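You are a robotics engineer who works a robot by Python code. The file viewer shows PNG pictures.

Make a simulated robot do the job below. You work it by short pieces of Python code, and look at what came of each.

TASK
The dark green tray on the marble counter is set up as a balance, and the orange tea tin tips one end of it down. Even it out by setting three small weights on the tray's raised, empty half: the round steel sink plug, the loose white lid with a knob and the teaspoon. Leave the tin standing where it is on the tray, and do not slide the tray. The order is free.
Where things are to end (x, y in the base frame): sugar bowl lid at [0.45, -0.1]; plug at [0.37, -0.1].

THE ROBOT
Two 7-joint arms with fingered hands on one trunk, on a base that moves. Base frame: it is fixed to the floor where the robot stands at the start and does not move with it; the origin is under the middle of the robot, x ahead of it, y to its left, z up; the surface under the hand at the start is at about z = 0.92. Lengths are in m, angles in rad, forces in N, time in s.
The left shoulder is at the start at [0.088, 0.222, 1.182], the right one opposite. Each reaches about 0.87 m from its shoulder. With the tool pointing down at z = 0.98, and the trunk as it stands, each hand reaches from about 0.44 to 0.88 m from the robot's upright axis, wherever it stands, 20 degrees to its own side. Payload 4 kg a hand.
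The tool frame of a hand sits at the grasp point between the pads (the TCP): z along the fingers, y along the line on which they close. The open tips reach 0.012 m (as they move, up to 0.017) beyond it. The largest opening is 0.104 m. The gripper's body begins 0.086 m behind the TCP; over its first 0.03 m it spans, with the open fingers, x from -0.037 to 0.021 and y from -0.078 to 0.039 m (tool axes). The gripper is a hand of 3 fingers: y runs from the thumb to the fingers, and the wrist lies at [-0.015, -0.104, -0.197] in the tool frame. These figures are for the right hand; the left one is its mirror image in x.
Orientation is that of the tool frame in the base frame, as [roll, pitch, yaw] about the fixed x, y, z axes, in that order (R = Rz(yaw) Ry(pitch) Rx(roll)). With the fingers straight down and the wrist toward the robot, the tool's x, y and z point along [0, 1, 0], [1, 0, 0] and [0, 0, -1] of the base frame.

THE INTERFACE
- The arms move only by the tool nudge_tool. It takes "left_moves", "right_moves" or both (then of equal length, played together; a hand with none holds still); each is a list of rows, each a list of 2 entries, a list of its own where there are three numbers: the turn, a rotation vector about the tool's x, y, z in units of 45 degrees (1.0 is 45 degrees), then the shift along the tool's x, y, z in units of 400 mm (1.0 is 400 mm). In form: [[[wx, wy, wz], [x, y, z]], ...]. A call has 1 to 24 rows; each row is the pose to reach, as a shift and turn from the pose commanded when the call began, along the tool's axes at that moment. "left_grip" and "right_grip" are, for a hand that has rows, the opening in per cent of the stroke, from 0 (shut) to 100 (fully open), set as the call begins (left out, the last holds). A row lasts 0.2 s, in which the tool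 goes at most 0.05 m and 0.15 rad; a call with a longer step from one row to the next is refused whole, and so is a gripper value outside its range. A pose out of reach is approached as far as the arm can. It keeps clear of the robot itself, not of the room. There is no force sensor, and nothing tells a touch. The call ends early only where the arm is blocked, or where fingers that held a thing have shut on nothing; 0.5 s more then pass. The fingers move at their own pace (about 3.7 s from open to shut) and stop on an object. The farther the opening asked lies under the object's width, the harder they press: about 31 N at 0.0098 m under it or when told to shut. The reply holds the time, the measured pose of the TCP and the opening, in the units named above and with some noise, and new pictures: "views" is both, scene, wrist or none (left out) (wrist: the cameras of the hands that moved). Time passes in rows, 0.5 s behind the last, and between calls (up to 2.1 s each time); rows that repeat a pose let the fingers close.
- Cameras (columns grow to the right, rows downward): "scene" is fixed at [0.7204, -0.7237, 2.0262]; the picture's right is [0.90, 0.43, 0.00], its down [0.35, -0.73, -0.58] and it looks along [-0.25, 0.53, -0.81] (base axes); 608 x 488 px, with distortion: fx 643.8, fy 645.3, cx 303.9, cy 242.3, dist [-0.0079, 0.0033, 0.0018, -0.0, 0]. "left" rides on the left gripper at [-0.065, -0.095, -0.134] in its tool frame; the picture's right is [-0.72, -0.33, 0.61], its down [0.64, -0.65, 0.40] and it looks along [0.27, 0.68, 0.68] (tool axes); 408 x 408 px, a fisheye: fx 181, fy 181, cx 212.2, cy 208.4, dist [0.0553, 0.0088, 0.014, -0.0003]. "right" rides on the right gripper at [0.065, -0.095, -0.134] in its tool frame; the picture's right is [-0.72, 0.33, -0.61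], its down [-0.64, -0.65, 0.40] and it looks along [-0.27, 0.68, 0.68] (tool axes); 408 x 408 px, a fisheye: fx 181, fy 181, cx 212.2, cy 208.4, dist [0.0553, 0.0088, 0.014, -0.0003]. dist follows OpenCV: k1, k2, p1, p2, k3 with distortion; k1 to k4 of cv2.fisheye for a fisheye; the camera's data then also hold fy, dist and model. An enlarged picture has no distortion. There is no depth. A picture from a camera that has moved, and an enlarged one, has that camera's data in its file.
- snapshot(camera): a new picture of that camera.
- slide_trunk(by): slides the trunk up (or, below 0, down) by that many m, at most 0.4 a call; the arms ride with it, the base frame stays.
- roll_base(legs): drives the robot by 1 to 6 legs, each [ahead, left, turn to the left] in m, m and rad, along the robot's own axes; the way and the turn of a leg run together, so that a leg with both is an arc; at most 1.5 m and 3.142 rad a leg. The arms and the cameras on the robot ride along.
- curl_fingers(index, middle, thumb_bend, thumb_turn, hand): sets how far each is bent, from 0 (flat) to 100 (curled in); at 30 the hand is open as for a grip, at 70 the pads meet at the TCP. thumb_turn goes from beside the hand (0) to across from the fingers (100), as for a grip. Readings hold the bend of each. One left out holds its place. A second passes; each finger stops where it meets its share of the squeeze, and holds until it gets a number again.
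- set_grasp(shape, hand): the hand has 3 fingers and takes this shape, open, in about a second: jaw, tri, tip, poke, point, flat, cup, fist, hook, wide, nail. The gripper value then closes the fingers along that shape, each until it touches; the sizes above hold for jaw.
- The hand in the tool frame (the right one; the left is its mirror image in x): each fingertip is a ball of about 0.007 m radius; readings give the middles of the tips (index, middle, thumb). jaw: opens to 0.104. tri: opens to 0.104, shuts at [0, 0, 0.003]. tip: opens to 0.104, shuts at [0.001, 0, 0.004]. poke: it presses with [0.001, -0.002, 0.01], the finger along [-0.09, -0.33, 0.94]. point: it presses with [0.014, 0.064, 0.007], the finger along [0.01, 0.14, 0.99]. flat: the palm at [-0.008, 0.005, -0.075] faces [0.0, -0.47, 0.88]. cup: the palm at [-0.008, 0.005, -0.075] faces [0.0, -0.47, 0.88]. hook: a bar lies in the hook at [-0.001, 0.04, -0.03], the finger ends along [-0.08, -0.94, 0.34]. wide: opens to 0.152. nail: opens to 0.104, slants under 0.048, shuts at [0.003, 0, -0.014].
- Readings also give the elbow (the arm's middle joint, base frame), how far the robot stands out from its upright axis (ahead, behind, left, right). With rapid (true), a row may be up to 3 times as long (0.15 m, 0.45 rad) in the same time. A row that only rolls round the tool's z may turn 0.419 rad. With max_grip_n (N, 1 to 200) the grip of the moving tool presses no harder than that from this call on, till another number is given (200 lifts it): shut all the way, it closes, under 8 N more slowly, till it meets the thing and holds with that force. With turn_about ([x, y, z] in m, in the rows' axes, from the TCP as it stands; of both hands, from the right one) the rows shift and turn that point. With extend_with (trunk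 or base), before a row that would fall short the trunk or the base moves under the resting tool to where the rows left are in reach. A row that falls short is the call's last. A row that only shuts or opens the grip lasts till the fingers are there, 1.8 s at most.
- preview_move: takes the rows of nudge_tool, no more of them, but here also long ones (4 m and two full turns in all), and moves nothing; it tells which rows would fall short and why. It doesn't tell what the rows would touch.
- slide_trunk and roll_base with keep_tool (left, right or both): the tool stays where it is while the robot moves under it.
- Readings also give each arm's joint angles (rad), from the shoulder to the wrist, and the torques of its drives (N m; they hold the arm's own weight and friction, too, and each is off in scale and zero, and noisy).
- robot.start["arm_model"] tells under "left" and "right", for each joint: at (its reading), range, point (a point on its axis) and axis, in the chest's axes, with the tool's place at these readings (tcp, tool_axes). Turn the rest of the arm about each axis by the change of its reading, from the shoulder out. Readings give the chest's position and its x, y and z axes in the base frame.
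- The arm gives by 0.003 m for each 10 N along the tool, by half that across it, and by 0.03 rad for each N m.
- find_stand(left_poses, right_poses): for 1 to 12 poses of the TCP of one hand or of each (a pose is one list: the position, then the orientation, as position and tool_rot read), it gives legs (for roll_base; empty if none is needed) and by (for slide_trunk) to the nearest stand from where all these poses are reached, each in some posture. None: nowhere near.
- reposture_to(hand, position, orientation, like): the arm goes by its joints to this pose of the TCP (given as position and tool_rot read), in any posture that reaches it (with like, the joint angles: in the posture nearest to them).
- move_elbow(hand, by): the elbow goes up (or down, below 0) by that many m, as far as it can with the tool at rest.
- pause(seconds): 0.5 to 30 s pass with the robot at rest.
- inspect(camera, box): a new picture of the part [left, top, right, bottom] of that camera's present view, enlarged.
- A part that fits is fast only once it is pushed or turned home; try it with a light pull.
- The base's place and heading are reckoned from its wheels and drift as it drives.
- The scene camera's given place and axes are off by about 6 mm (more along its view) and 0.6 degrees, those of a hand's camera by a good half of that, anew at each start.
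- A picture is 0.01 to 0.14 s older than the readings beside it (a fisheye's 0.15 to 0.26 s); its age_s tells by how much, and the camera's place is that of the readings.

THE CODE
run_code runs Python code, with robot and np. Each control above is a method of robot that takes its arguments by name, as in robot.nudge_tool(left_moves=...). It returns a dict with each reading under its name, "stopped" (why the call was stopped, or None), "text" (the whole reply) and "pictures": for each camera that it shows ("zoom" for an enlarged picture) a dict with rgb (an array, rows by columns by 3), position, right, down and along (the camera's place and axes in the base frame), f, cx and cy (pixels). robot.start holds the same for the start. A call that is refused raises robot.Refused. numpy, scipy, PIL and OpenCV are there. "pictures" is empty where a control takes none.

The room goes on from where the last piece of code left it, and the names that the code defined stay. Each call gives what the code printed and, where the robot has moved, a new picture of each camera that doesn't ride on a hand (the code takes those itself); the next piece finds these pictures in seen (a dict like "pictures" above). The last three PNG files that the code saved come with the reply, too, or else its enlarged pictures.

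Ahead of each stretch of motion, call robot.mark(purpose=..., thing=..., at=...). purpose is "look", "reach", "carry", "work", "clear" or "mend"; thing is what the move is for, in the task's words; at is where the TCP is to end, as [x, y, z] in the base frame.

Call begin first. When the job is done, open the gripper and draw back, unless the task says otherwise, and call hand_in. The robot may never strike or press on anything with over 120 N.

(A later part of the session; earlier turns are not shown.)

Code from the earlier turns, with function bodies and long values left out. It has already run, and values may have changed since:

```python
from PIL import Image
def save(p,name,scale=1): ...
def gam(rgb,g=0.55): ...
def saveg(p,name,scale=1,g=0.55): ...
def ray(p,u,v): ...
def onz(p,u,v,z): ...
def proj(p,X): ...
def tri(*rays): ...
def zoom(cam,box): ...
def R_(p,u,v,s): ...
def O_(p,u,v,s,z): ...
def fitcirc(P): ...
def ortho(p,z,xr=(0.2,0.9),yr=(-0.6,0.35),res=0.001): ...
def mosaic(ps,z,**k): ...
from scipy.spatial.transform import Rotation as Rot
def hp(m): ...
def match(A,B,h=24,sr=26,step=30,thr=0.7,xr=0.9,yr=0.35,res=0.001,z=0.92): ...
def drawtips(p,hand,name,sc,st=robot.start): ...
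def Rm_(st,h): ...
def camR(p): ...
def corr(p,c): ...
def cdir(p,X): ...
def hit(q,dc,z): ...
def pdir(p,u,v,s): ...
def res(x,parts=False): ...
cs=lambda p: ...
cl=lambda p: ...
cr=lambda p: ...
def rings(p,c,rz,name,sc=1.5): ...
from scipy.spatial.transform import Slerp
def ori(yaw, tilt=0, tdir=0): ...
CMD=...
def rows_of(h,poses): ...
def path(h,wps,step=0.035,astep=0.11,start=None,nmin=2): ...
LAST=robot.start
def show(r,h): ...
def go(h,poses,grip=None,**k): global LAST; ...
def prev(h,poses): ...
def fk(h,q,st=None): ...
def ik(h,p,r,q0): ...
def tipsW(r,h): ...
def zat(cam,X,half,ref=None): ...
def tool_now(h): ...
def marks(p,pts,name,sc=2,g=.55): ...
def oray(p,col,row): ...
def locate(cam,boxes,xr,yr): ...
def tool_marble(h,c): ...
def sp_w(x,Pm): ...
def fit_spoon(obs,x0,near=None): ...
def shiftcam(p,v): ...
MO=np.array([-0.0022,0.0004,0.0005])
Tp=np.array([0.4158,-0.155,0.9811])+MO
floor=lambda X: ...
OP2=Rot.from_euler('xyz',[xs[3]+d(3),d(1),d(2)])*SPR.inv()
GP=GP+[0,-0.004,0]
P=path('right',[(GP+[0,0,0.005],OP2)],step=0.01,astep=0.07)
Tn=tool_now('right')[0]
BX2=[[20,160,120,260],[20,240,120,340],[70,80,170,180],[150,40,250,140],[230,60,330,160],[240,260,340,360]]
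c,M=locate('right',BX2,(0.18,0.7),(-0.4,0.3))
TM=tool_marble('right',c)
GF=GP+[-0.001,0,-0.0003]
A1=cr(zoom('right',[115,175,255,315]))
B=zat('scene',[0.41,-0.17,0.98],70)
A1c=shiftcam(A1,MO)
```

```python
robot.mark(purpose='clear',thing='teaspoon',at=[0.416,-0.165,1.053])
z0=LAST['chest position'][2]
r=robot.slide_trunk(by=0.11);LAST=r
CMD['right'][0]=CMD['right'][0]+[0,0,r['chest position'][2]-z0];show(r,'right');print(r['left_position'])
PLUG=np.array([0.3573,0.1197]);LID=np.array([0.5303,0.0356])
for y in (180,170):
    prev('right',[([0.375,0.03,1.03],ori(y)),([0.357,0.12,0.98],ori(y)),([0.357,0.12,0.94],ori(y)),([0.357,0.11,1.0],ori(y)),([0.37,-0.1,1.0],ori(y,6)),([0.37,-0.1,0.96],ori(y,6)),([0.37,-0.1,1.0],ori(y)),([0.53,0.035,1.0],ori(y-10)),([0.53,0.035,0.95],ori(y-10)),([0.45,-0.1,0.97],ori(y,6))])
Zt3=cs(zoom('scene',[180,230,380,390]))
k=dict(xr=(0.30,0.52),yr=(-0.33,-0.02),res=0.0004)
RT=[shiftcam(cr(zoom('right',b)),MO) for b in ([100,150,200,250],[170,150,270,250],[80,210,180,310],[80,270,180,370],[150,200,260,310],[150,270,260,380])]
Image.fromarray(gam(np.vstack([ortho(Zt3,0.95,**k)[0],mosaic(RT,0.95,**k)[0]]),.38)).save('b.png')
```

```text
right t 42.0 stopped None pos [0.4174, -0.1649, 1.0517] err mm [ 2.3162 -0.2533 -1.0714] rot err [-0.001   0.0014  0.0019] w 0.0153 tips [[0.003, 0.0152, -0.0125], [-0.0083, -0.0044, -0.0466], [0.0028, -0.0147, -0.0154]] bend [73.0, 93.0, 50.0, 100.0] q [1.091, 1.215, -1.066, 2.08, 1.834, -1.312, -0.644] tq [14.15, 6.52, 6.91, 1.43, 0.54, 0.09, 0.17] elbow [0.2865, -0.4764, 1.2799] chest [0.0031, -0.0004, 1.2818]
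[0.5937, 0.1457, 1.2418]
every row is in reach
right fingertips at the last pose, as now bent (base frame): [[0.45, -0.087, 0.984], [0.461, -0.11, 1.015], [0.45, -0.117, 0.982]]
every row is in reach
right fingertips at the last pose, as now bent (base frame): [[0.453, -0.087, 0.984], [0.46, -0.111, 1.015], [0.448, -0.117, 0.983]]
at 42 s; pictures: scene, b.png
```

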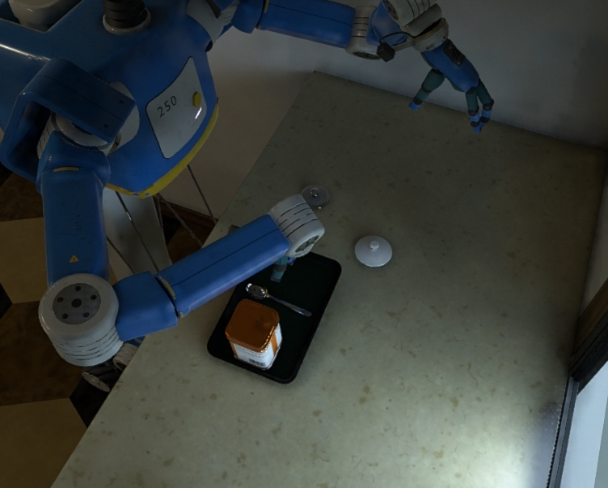

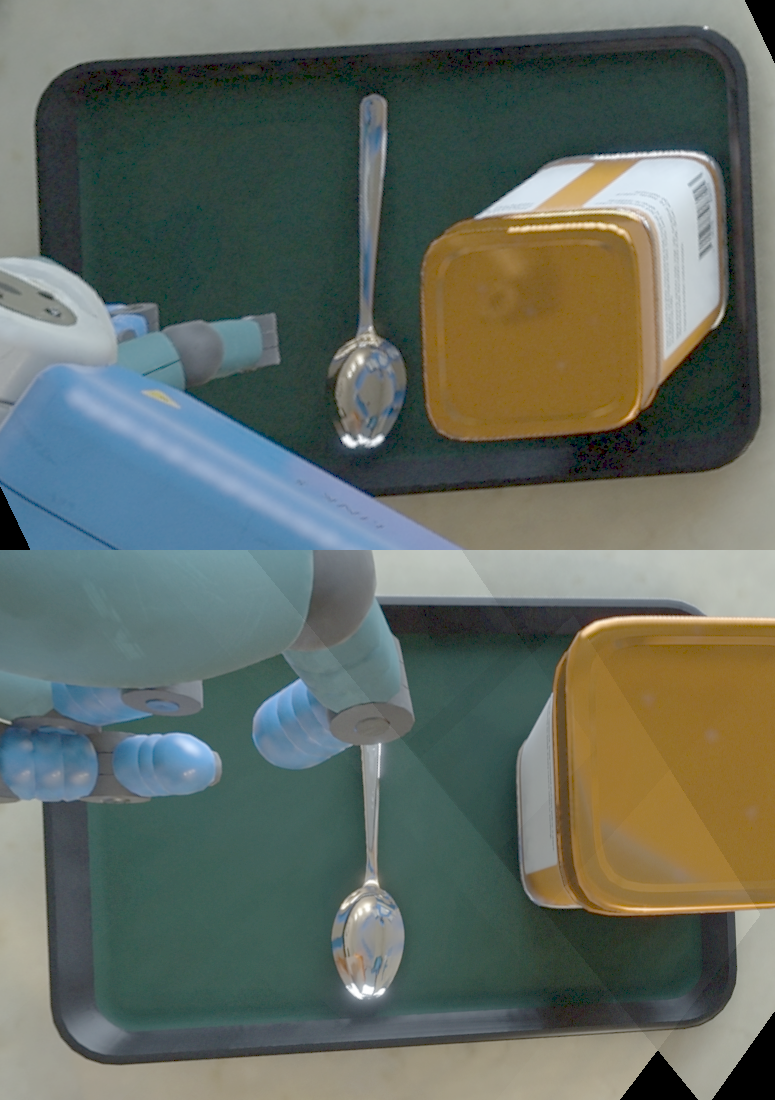

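```python
KN=np.array([-0.002,0.0005,0])
OG=ori(175);G=np.r_[PLUG,0.9427]-OG.apply(KN)
robot.mark(purpose='reach',thing='round steel sink plug',at=G.tolist())
r=robot.set_grasp(shape='jaw',hand='right')
S_=Slerp([0,1],Rot.concatenate([CMD['right'][1],OG]))
P=path('right',[([0.372,0.05,1.035],S_(0.8)),(G+[0,-0.004,0.05],OG),(G+[0,0,0.028],OG)]);print(len(P))
r=go('right',P,grip=34,max_grip_n=8);print(tool_now('right')[0])
BX3=[[60,160,170,270],[60,240,170,350],[130,100,240,210],[140,270,250,380],[220,270,330,380]]
c,M=locate('right',BX3,(0.18,0.62),(-0.05,0.35));TM=tool_marble('right',c);print(TM)
A=corr(cr(zoom('right',[140,180,260,300])),c)
rings(A,PLUG,[(0.034,0.924),(0.0102,0.943),(0.0102,0.939),(0.0055,0.928)],'a.png',2)
Lz=zat('left',[0.357,0.12,0.96],30);drawtips(Lz,'right','b.png',2,r)
```

```text
11
right t 46.1 stopped None pos [0.359, 0.1193, 0.9696] err mm [ 3.736  -0.0762 -1.1   ] rot err [ 0.0013 -0.0031 -0.0023] w 0.0352 tips [[0.006, 0.0252, 0.0042], [-0.0116, 0.025, 0.0041], [0.0, -0.0259, 0.0031]] bend [56.0, 56.0, 56.0, 100.0] q [1.073, 0.534, -1.302, 2.063, 0.997, -0.981, 0.253] tq [13.87, 2.18, 6.77, 4.17, 0.03, 0.62, 0.14] elbow [0.3701, -0.311, 1.169] chest [0.0042, 0.0005, 1.2817]
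[0.3588 0.1185 0.9701]
n 138 cam shift (base) mm [-2.2498  4.3104  0.0857] rot [-0.0023 -0.0002  0.0012] rms 0.2698515656823913
[0.3565 0.1226 0.97  ]
right 260.3926478797407 438.400472000342 26.19484161349489
right 189.33840919552313 329.25579130362064 24.684227551049226
right 475.7723113345389 384.01901252448033 28.156464406347236
at 46 s; pictures: scene, a.png, b.png
```

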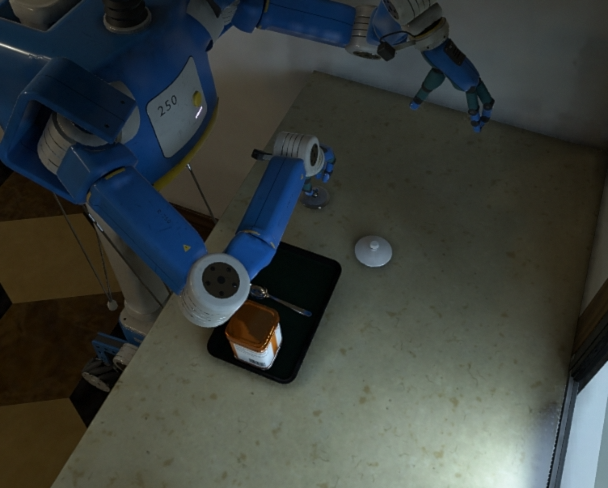

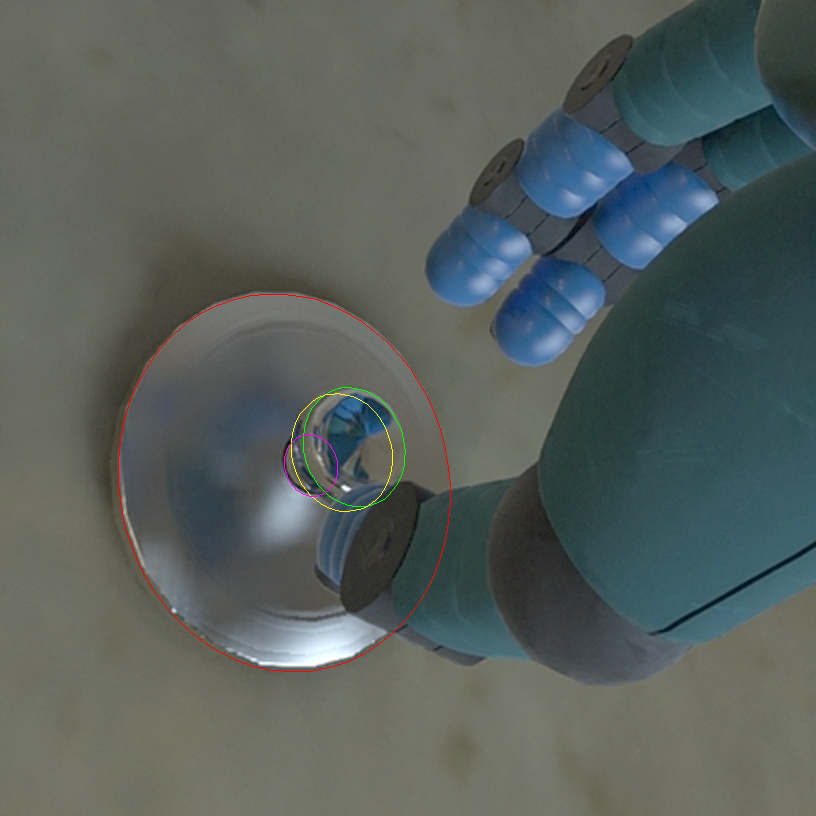

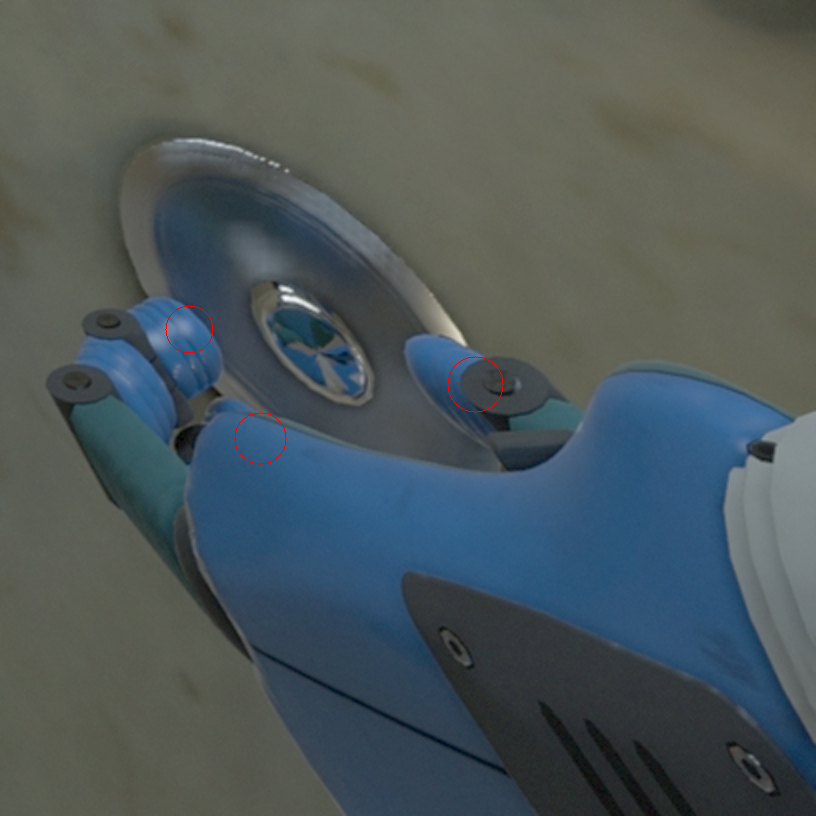

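```python
CMD['right'][0]=np.array([0.3563,0.1224,0.9698])
P=path('right',[(G,OG)],step=0.011)
r=go('right',P)
c,M=locate('right',BX3,(0.18,0.62),(-0.05,0.35));TM=tool_marble('right',c);print(TM,G)
if np.linalg.norm(TM-G)<0.003:
    r=go('right',[(G,OG)],grip=0,max_grip_n=8)
    c,M=locate('right',BX3,(0.18,0.62),(-0.05,0.35));TM=tool_marble('right',c);print(TM,G)
A=corr(cr(zoom('right',[140,180,260,300])),c)
PR=[(0.034,0.924),(0.0102,0.943),(0.0102,0.939),(0.0055,0.928)]
rings(A,PLUG,PR,'a.png',2)
saveg(zat('left',[0.357,0.12,0.94],30),'b.png',2)
```

```text
right t 47.1 stopped None pos [0.3572, 0.1155, 0.9414] err mm [ 1.936  -3.8762 -1.3   ] rot err [-0.0009 -0.0029 -0.0023] w 0.0352 tips [[0.006, 0.0252, 0.0042], [-0.0116, 0.025, 0.0041], [0.0, -0.0259, 0.0031]] bend [56.0, 56.0, 56.0, 100.0] q [1.028, 0.531, -1.337, 2.035, 0.951, -0.942, 0.229] tq [14.02, 1.65, 6.8, 4.1, 0.05, 0.58, 0.11] elbow [0.363, -0.3147, 1.1536] chest [0.0041, 0.0005, 1.2817]
n 93 cam shift (base) mm [-1.1482  1.6915  4.212 ] rot [-0.0028  0.0006 -0.0006] rms 0.30833183822959187
[0.3558 0.117  0.9458] [0.3553 0.1194 0.9427]
at 47 s; pictures: scene, a.png, b.png
```

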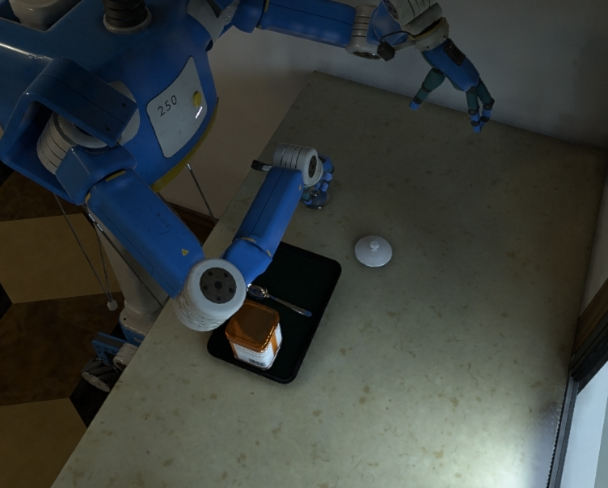

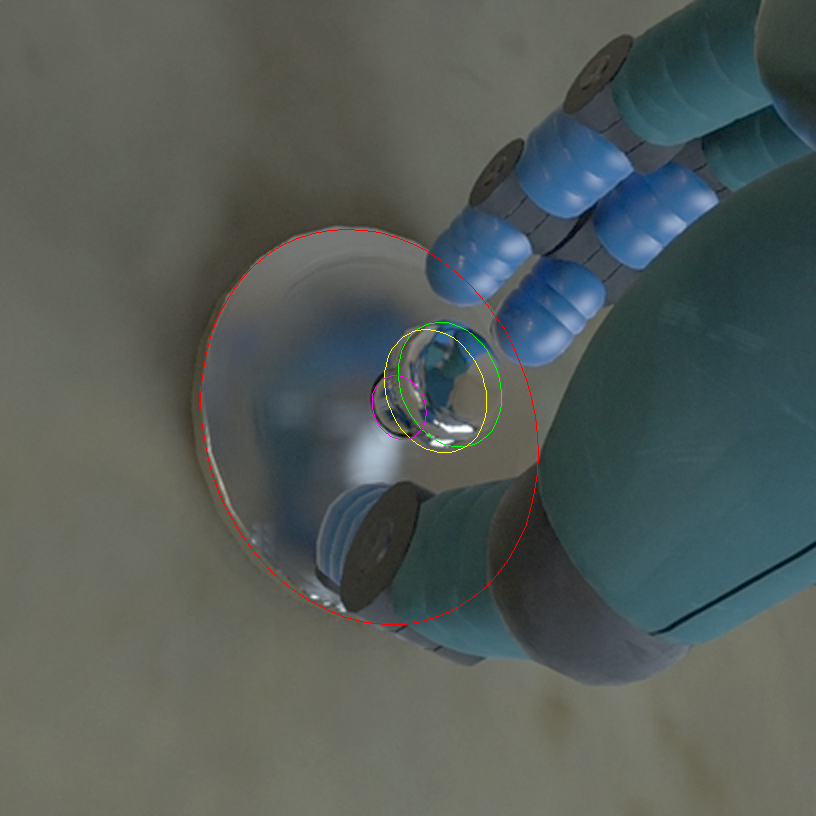

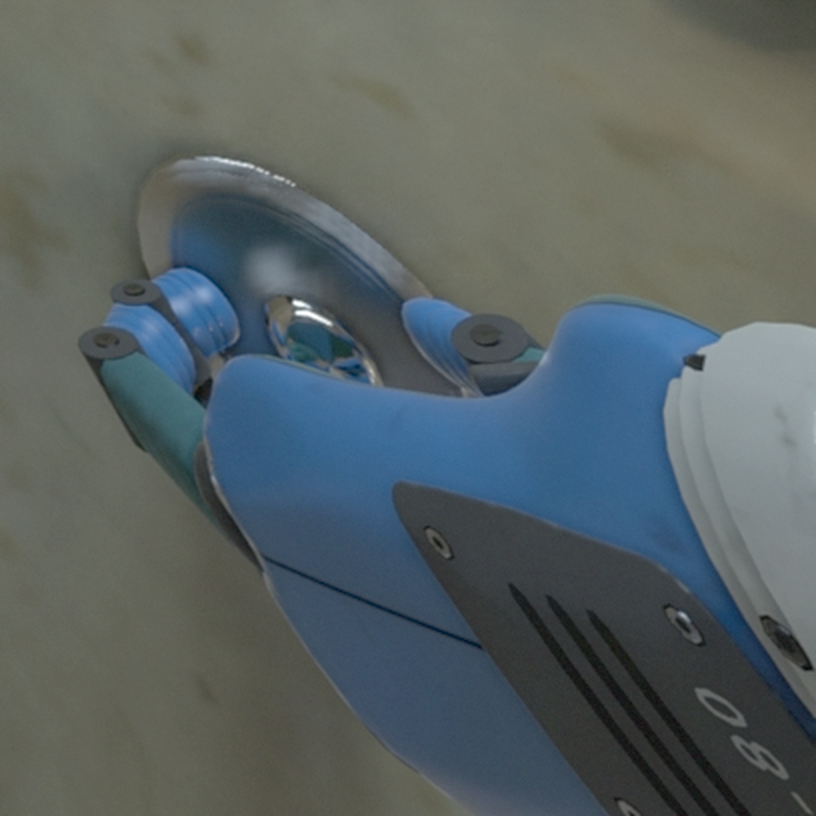

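```python
CMD['right'][0]=CMD['right'][0]+[0,-0.0022,0]
r=go('right',[(G,OG)]*3,grip=0,max_grip_n=8)
c,M=locate('right',BX3,(0.18,0.62),(-0.05,0.35));TM=tool_marble('right',c);print(TM,G)
A=corr(cr(zoom('right',[140,180,260,300])),c);A_grip=A
rings(A,PLUG,PR,'a.png',2)
saveg(zat('left',[0.357,0.12,0.94],30),'b.png',2)
```

```text
right t 48.2 stopped None pos [0.359, 0.1168, 0.945] err mm [ 3.736  -2.5762  2.3   ] rot err [ 0.0013 -0.0031 -0.0023] w 0.013 tips [[0.0065, 0.014, 0.0051], [-0.0111, 0.0119, 0.004], [-0.0007, -0.0178, 0.0024]] bend [64.0, 66.0, 63.0, 100.0] q [1.03, 0.524, -1.335, 2.03, 0.951, -0.944, 0.23] tq [13.98, 1.84, 6.35, 4.37, 0.11, 0.32, 0.16] elbow [0.3651, -0.3116, 1.1529] chest [0.0041, 0.0006, 1.2817]
n 111 cam shift (base) mm [-2.2716  2.6094  0.1722] rot [-0.0036  0.0006  0.0012] rms 0.29479903517551365
[0.3564 0.1194 0.9436] [0.3553 0.1194 0.9427]
at 48 s; pictures: scene, a.png, b.png
```

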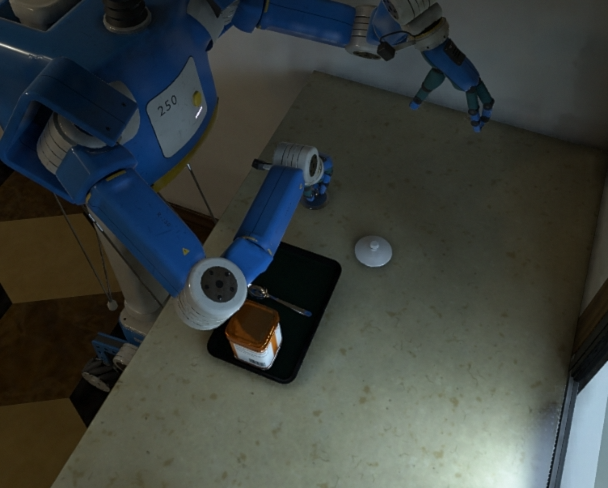

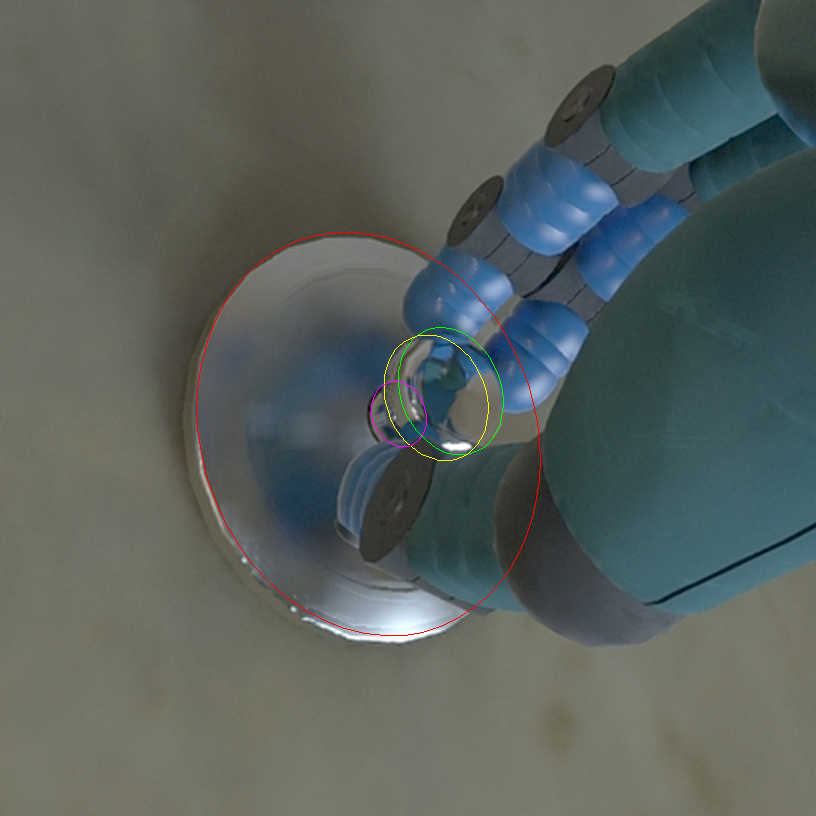

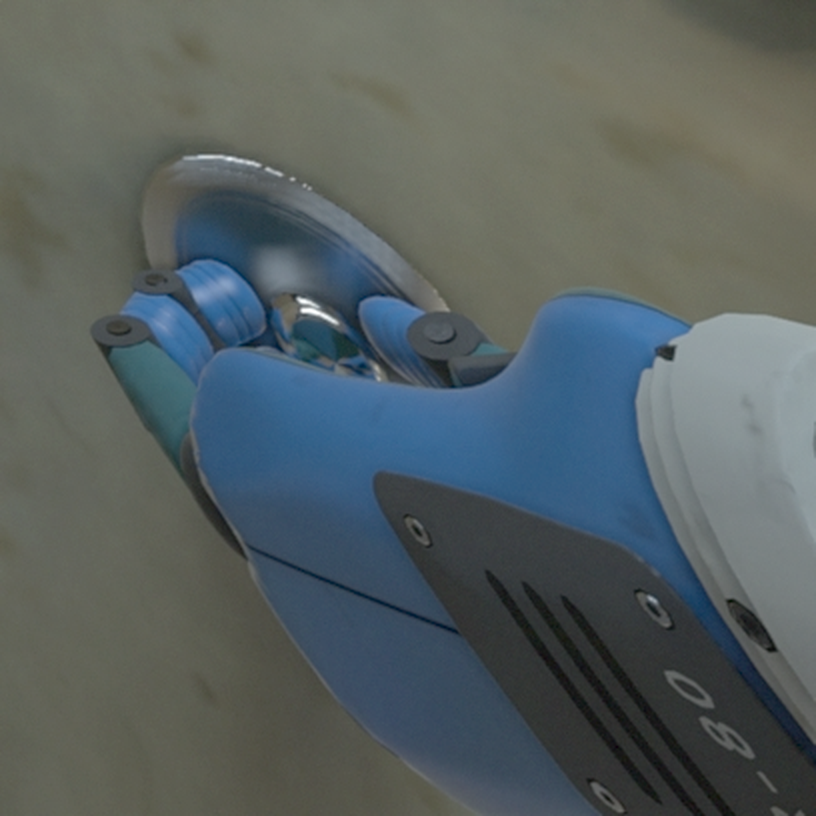

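```python
CMD['right'][0]=np.array([0.3562,0.1194,0.9436])
robot.mark(purpose='carry',thing='round steel sink plug',at=[0.369,-0.102,0.971])
P=path('right',[([0.357,0.112,0.975],OG)],step=0.009)
r=go('right',P)
A=cr(zoom('right',[140,180,260,300]))
Image.fromarray(gam(np.hstack([A_grip['rgb'],A['rgb']]))).resize((1632,816),Image.LANCZOS).save('a.png')
B=zat('scene',[0.357,0.11,0.96],30);saveg(B,'b.png',1.5)
```

```text
right t 49.7 stopped None pos [0.3585, 0.1112, 0.9749] err mm [ 1.5 -0.8 -0.1] rot err [ 0.0013 -0.0031 -0.0023] w 0.0134 tips [[0.0072, 0.0131, 0.0035], [-0.0111, 0.0116, 0.0036], [0.0002, -0.0171, 0.003]] bend [66.0, 67.0, 63.0, 100.0] q [1.072, 0.562, -1.29, 2.091, 1.011, -0.986, 0.246] tq [14.73, 2.14, 7.12, 3.92, 0.1, 0.49, 0.05] elbow [0.3711, -0.3171, 1.1707] chest [0.0042, 0.0004, 1.2816]
at 50 s; pictures: scene, a.png, b.png
```

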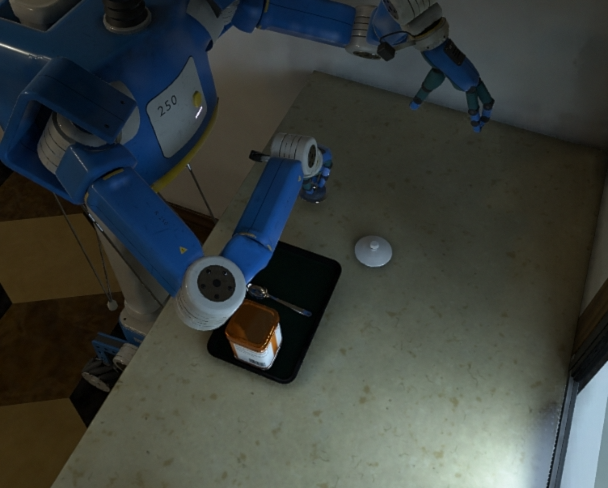

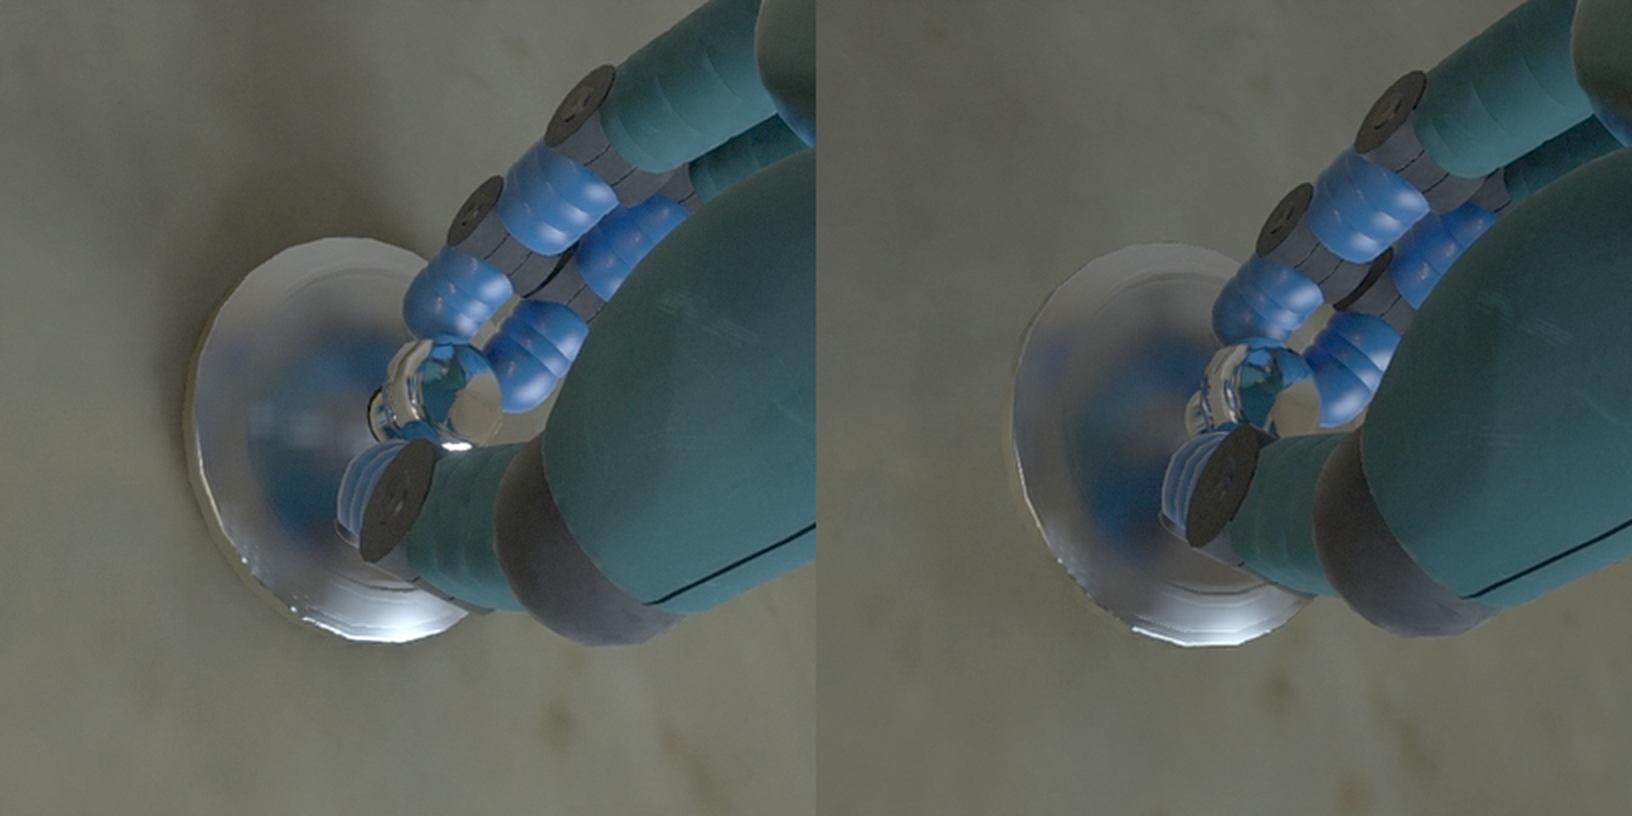

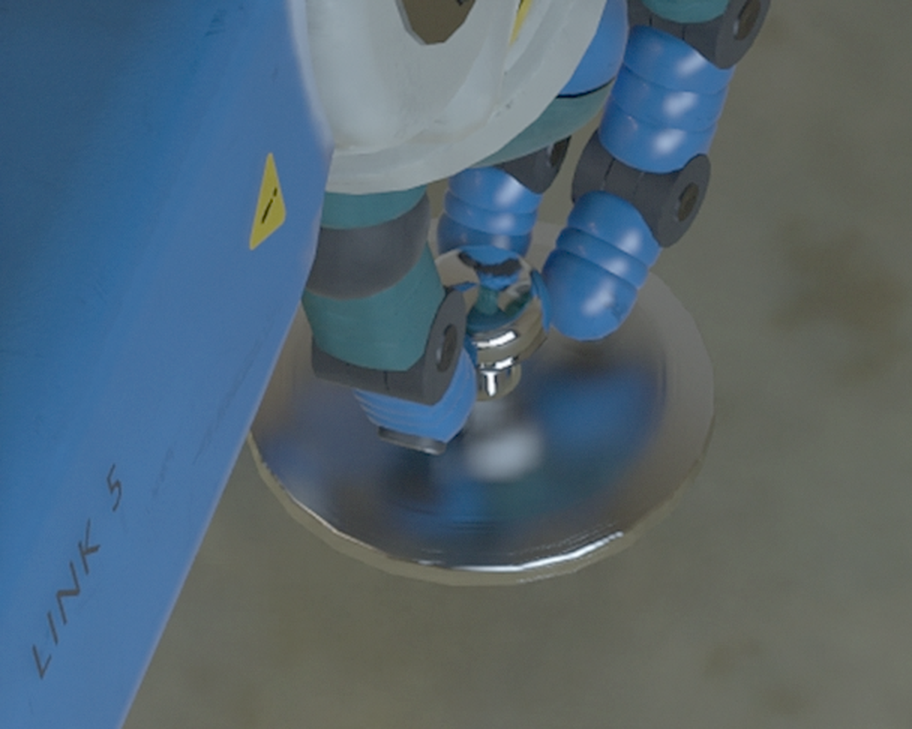

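```python
PB=OG.inv().apply([0.001,-0.0015,-0.0235])
OT=ori(175,6.4,2);X=np.array([0.3693,-0.0995,0]);X[2]=floor(X);GP=X-OT.apply(PB);print(GP)
print('tin edge in tool',OT.inv().apply(np.array([[0.378,-0.239,1.047],[0.452,-0.236,1.047]])-GP))
P=path('right',[([0.361,0.04,1.008],ori(175,2,2)),([0.367,-0.075,1.010],ori(175,5.5,2)),(GP+[0,0.001,0.022],OT),(GP+[0,0,0.008],OT)],step=0.026);print(len(P))
r=go('right',P)
c,M=locate('right',BX2,(0.18,0.7),(-0.4,0.3));TM=tool_marble('right',c);print(TM,tool_now('right')[0])
A=cr(zoom('right',[140,180,260,300]));saveg(A,'a.png',2)
B=zat('scene',[0.39,-0.15,1.0],80);saveg(B,'b.png',1.5,.45)
saveg(robot.snapshot(camera='right')['pictures']['right'],'c.png',2,.45)
```

```text
[ 0.3684 -0.1006  0.9716]
tin edge in tool [[-0.0205 -0.1278 -0.0904]
 [-0.094  -0.1184 -0.0903]]
11
right t 53.2 stopped None pos [0.3697, -0.1023, 0.9801] err mm [ 1.3082 -1.6725  0.5061] rot err [-0.0005 -0.0026 -0.0021] w 0.0142 tips [[0.0072, 0.0131, 0.0035], [-0.0111, 0.0116, 0.0036], [0.0002, -0.0171, 0.003]] bend [65.0, 67.0, 63.0, 100.0] q [0.82, 1.319, -1.18, 2.316, 1.564, -0.637, -0.48] tq [11.02, 6.05, 5.91, 3.73, 0.31, 0.53, 0.25] elbow [0.2309, -0.5041, 1.2481] chest [0.0024, -0.0006, 1.2803]
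n 111 cam shift (base) mm [-1.4675 -0.4386  0.3821] rot [-0.0023  0.0009  0.0005] rms 0.16562910281214815
[ 0.3671 -0.1026  0.9789] [ 0.3687 -0.1019  0.9788]
at 53 s; pictures: scene, a.png, b.png, c.png
```

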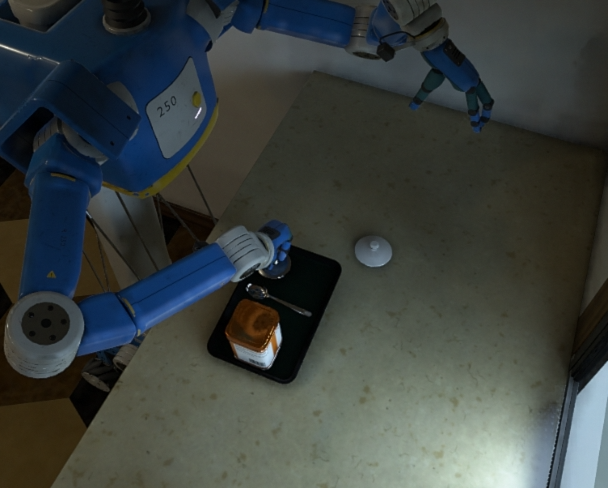

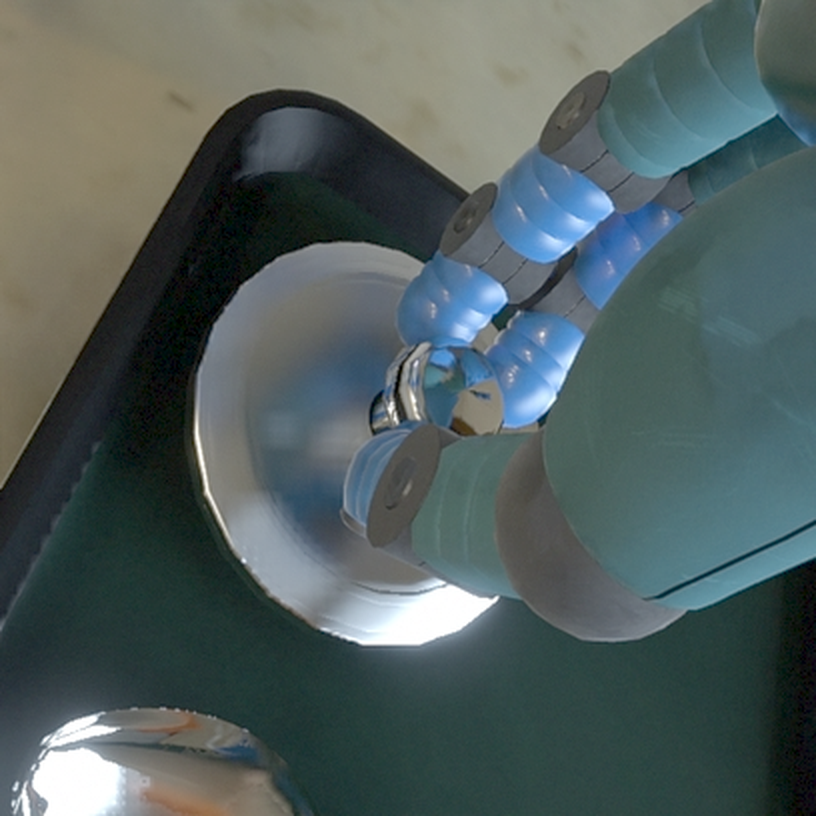

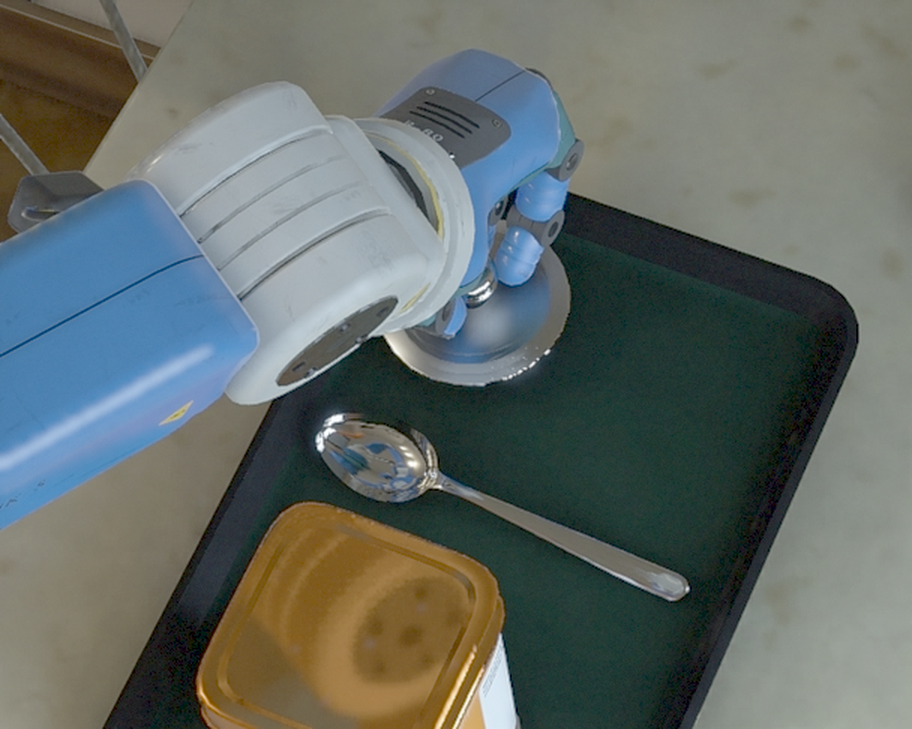

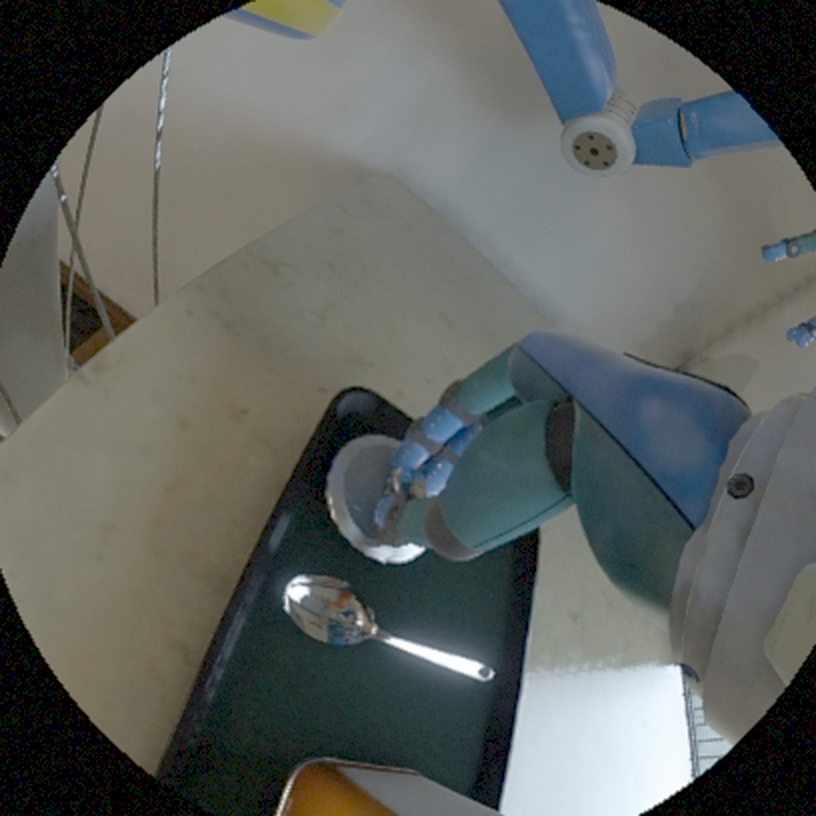

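```python
CMD['right'][0]=np.array([0.3673,-0.1022,0.9790])
r=go('right',[(GP+[0,0,0.003],OT),(GP+[0,0,-0.0003],OT)])
B1=zat('scene',[0.39,-0.15,1.0],80)
robot.mark(purpose='clear',thing='round steel sink plug',at=(GP+[0,0,0.04]).tolist())
r=go('right',[(GP+[0,0,-0.0003],OT)],grip=34)
A=cr(zoom('right',[140,180,260,300]));saveg(A,'a.png',2)
B2=zat('scene',[0.39,-0.15,1.0],80);saveg(B1,'b.png',1.5,.45);saveg(B2,'c.png',1.5,.45)
```

```text
right t 54.1 stopped None pos [0.371, -0.1002, 0.9708] err mm [ 2.6082  0.4275 -0.4939] rot err [-0.0003 -0.0006 -0.0021] w 0.0142 tips [[0.0072, 0.0131, 0.0035], [-0.0111, 0.0116, 0.0036], [0.002, -0.0176, 0.0028]] bend [65.0, 67.0, 63.0, 100.0] q [0.813, 1.299, -1.189, 2.297, 1.545, -0.634, -0.48] tq [10.87, 6.73, 6.18, 3.72, 0.32, 0.57, 0.22] elbow [0.2347, -0.4988, 1.2396] chest [0.0025, -0.0006, 1.2803]
right t 55.3 stopped None pos [0.3706, -0.1004, 0.9709] err mm [ 2.2082  0.2275 -0.3939] rot err [-0.0005 -0.0026 -0.0021] w 0.0348 tips [[0.0052, 0.0251, 0.0045], [-0.0112, 0.0232, 0.0034], [0.0003, -0.026, 0.0026]] bend [56.0, 57.0, 57.0, 100.0] q [0.812, 1.299, -1.189, 2.297, 1.545, -0.634, -0.48] tq [10.4, 6.6, 5.92, 3.31, 0.35, 0.52, 0.16] elbow [0.2351, -0.5016, 1.2418] chest [0.0024, -0.0005, 1.2803]
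at 55 s; pictures: scene, a.png, b.png, c.png
```

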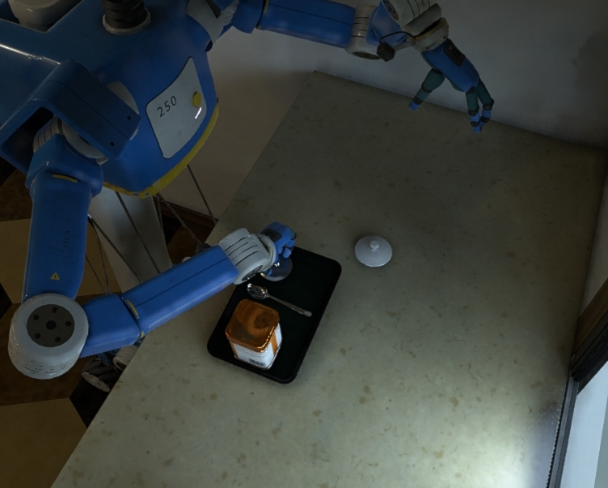

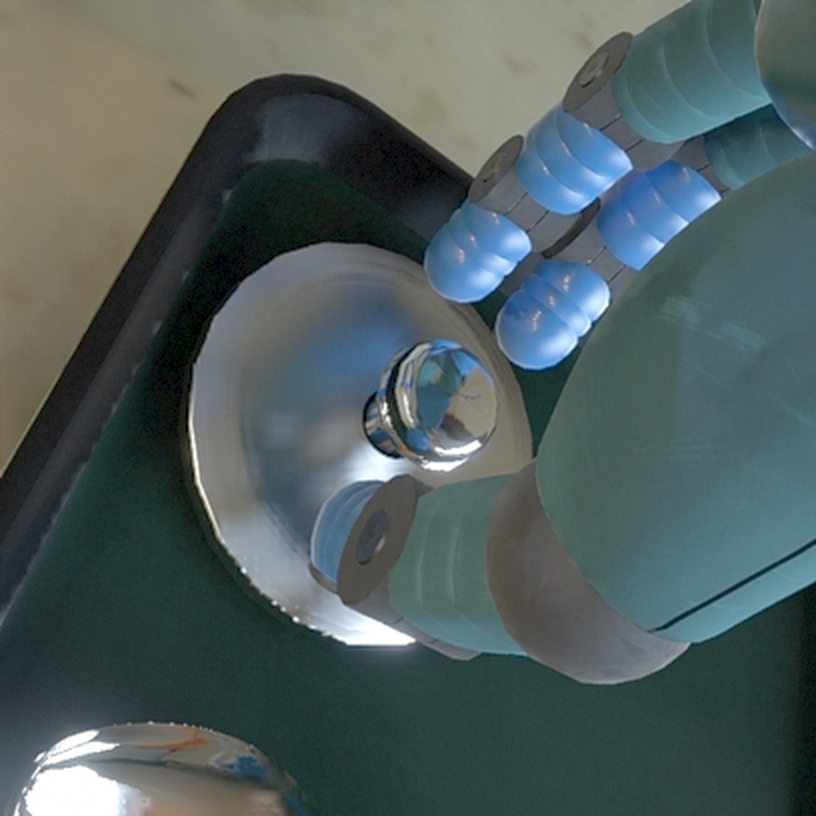

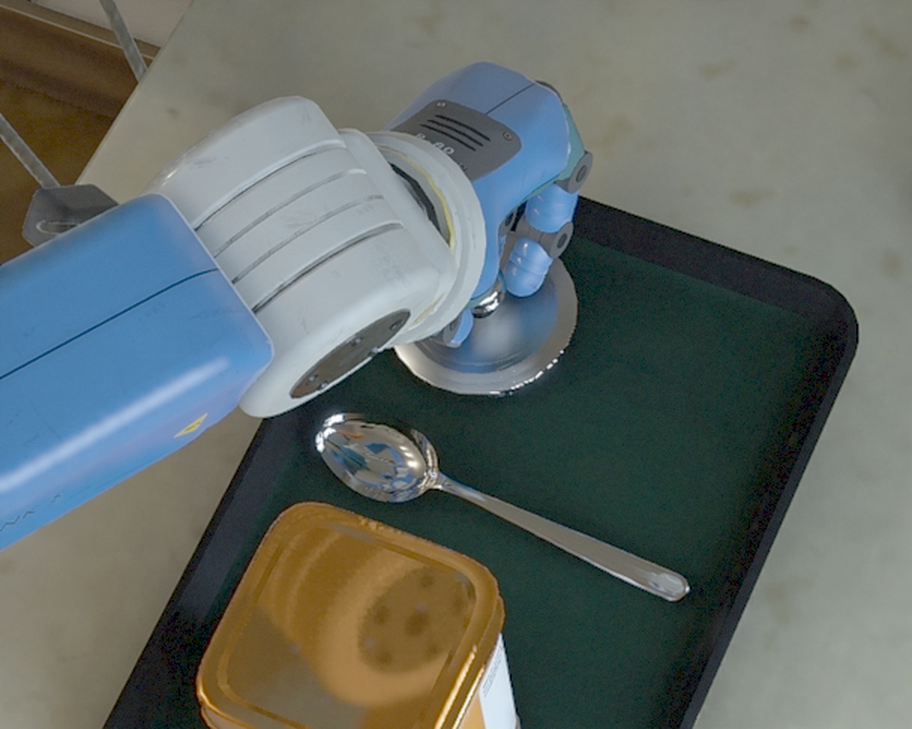

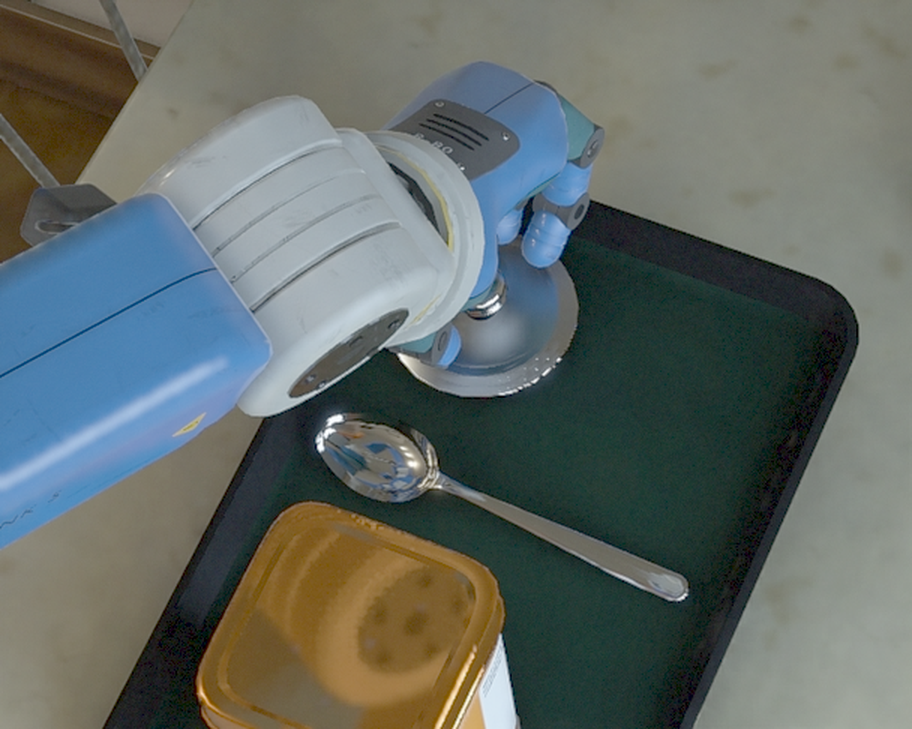

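```python
OG=ori(170);G=np.r_[LID,0.951]-OG.apply(KN)
robot.mark(purpose='reach',thing='white lid with a knob',at=G.tolist())
P=path('right',[(GP+[0,-0.002,0.032],ori(175,5,2)),([0.41,-0.065,1.018],ori(174,3,2)),([0.51,0.02,1.005],OG),(G+[0,0,0.026],OG)],step=0.028);print(len(P))
r=go('right',P);print(tool_now('right')[0])
c,M=locate('right',BX3,(0.3,0.8),(-0.2,0.3));TM=tool_marble('right',c);print(TM,G)
A=corr(cr(zoom('right',[140,180,260,300])),c)
LR=[(0.0395,0.928),(0.01,0.951),(0.005,0.938),(0.005,0.944)]
rings(A,LID,LR,'a.png',2)
B=zat('scene',[0.45,-0.05,0.96],80);drawtips(B,'right','b.png',1.5,r)
```

```text
11
right t 58.5 stopped None pos [0.5305, 0.0352, 0.9781] err mm [ 2.2564 -0.2549  1.1   ] rot err [0.0047 0.0002 0.0019] w 0.0352 tips [[0.0052, 0.0251, 0.0045], [-0.0112, 0.0232, 0.0034], [0.0003, -0.026, 0.0026]] bend [56.0, 57.0, 56.0, 100.0] q [1.143, 0.705, -1.223, 1.667, 1.499, -0.859, -0.316] tq [16.89, 4.27, 7.94, 3.12, 0.35, 0.46, 0.12] elbow [0.3696, -0.3522, 1.2103] chest [0.0033, 0.0004, 1.2806]
[0.5303 0.0356 0.9783]
n 125 cam shift (base) mm [-1.0573  2.3225 -1.2073] rot [-0.0009  0.0008  0.0012] rms 0.23018931940979415
[0.5291 0.0379 0.977 ] [0.5282 0.0355 0.951 ]
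right 789.4126999735538 194.62545044587853 19.420047100837483
right 826.1989240676288 217.4070945910829 19.52695047326342
right 726.8194731248857 292.5477853102924 19.834419967620867
at 59 s; pictures: scene, a.png, b.png
```

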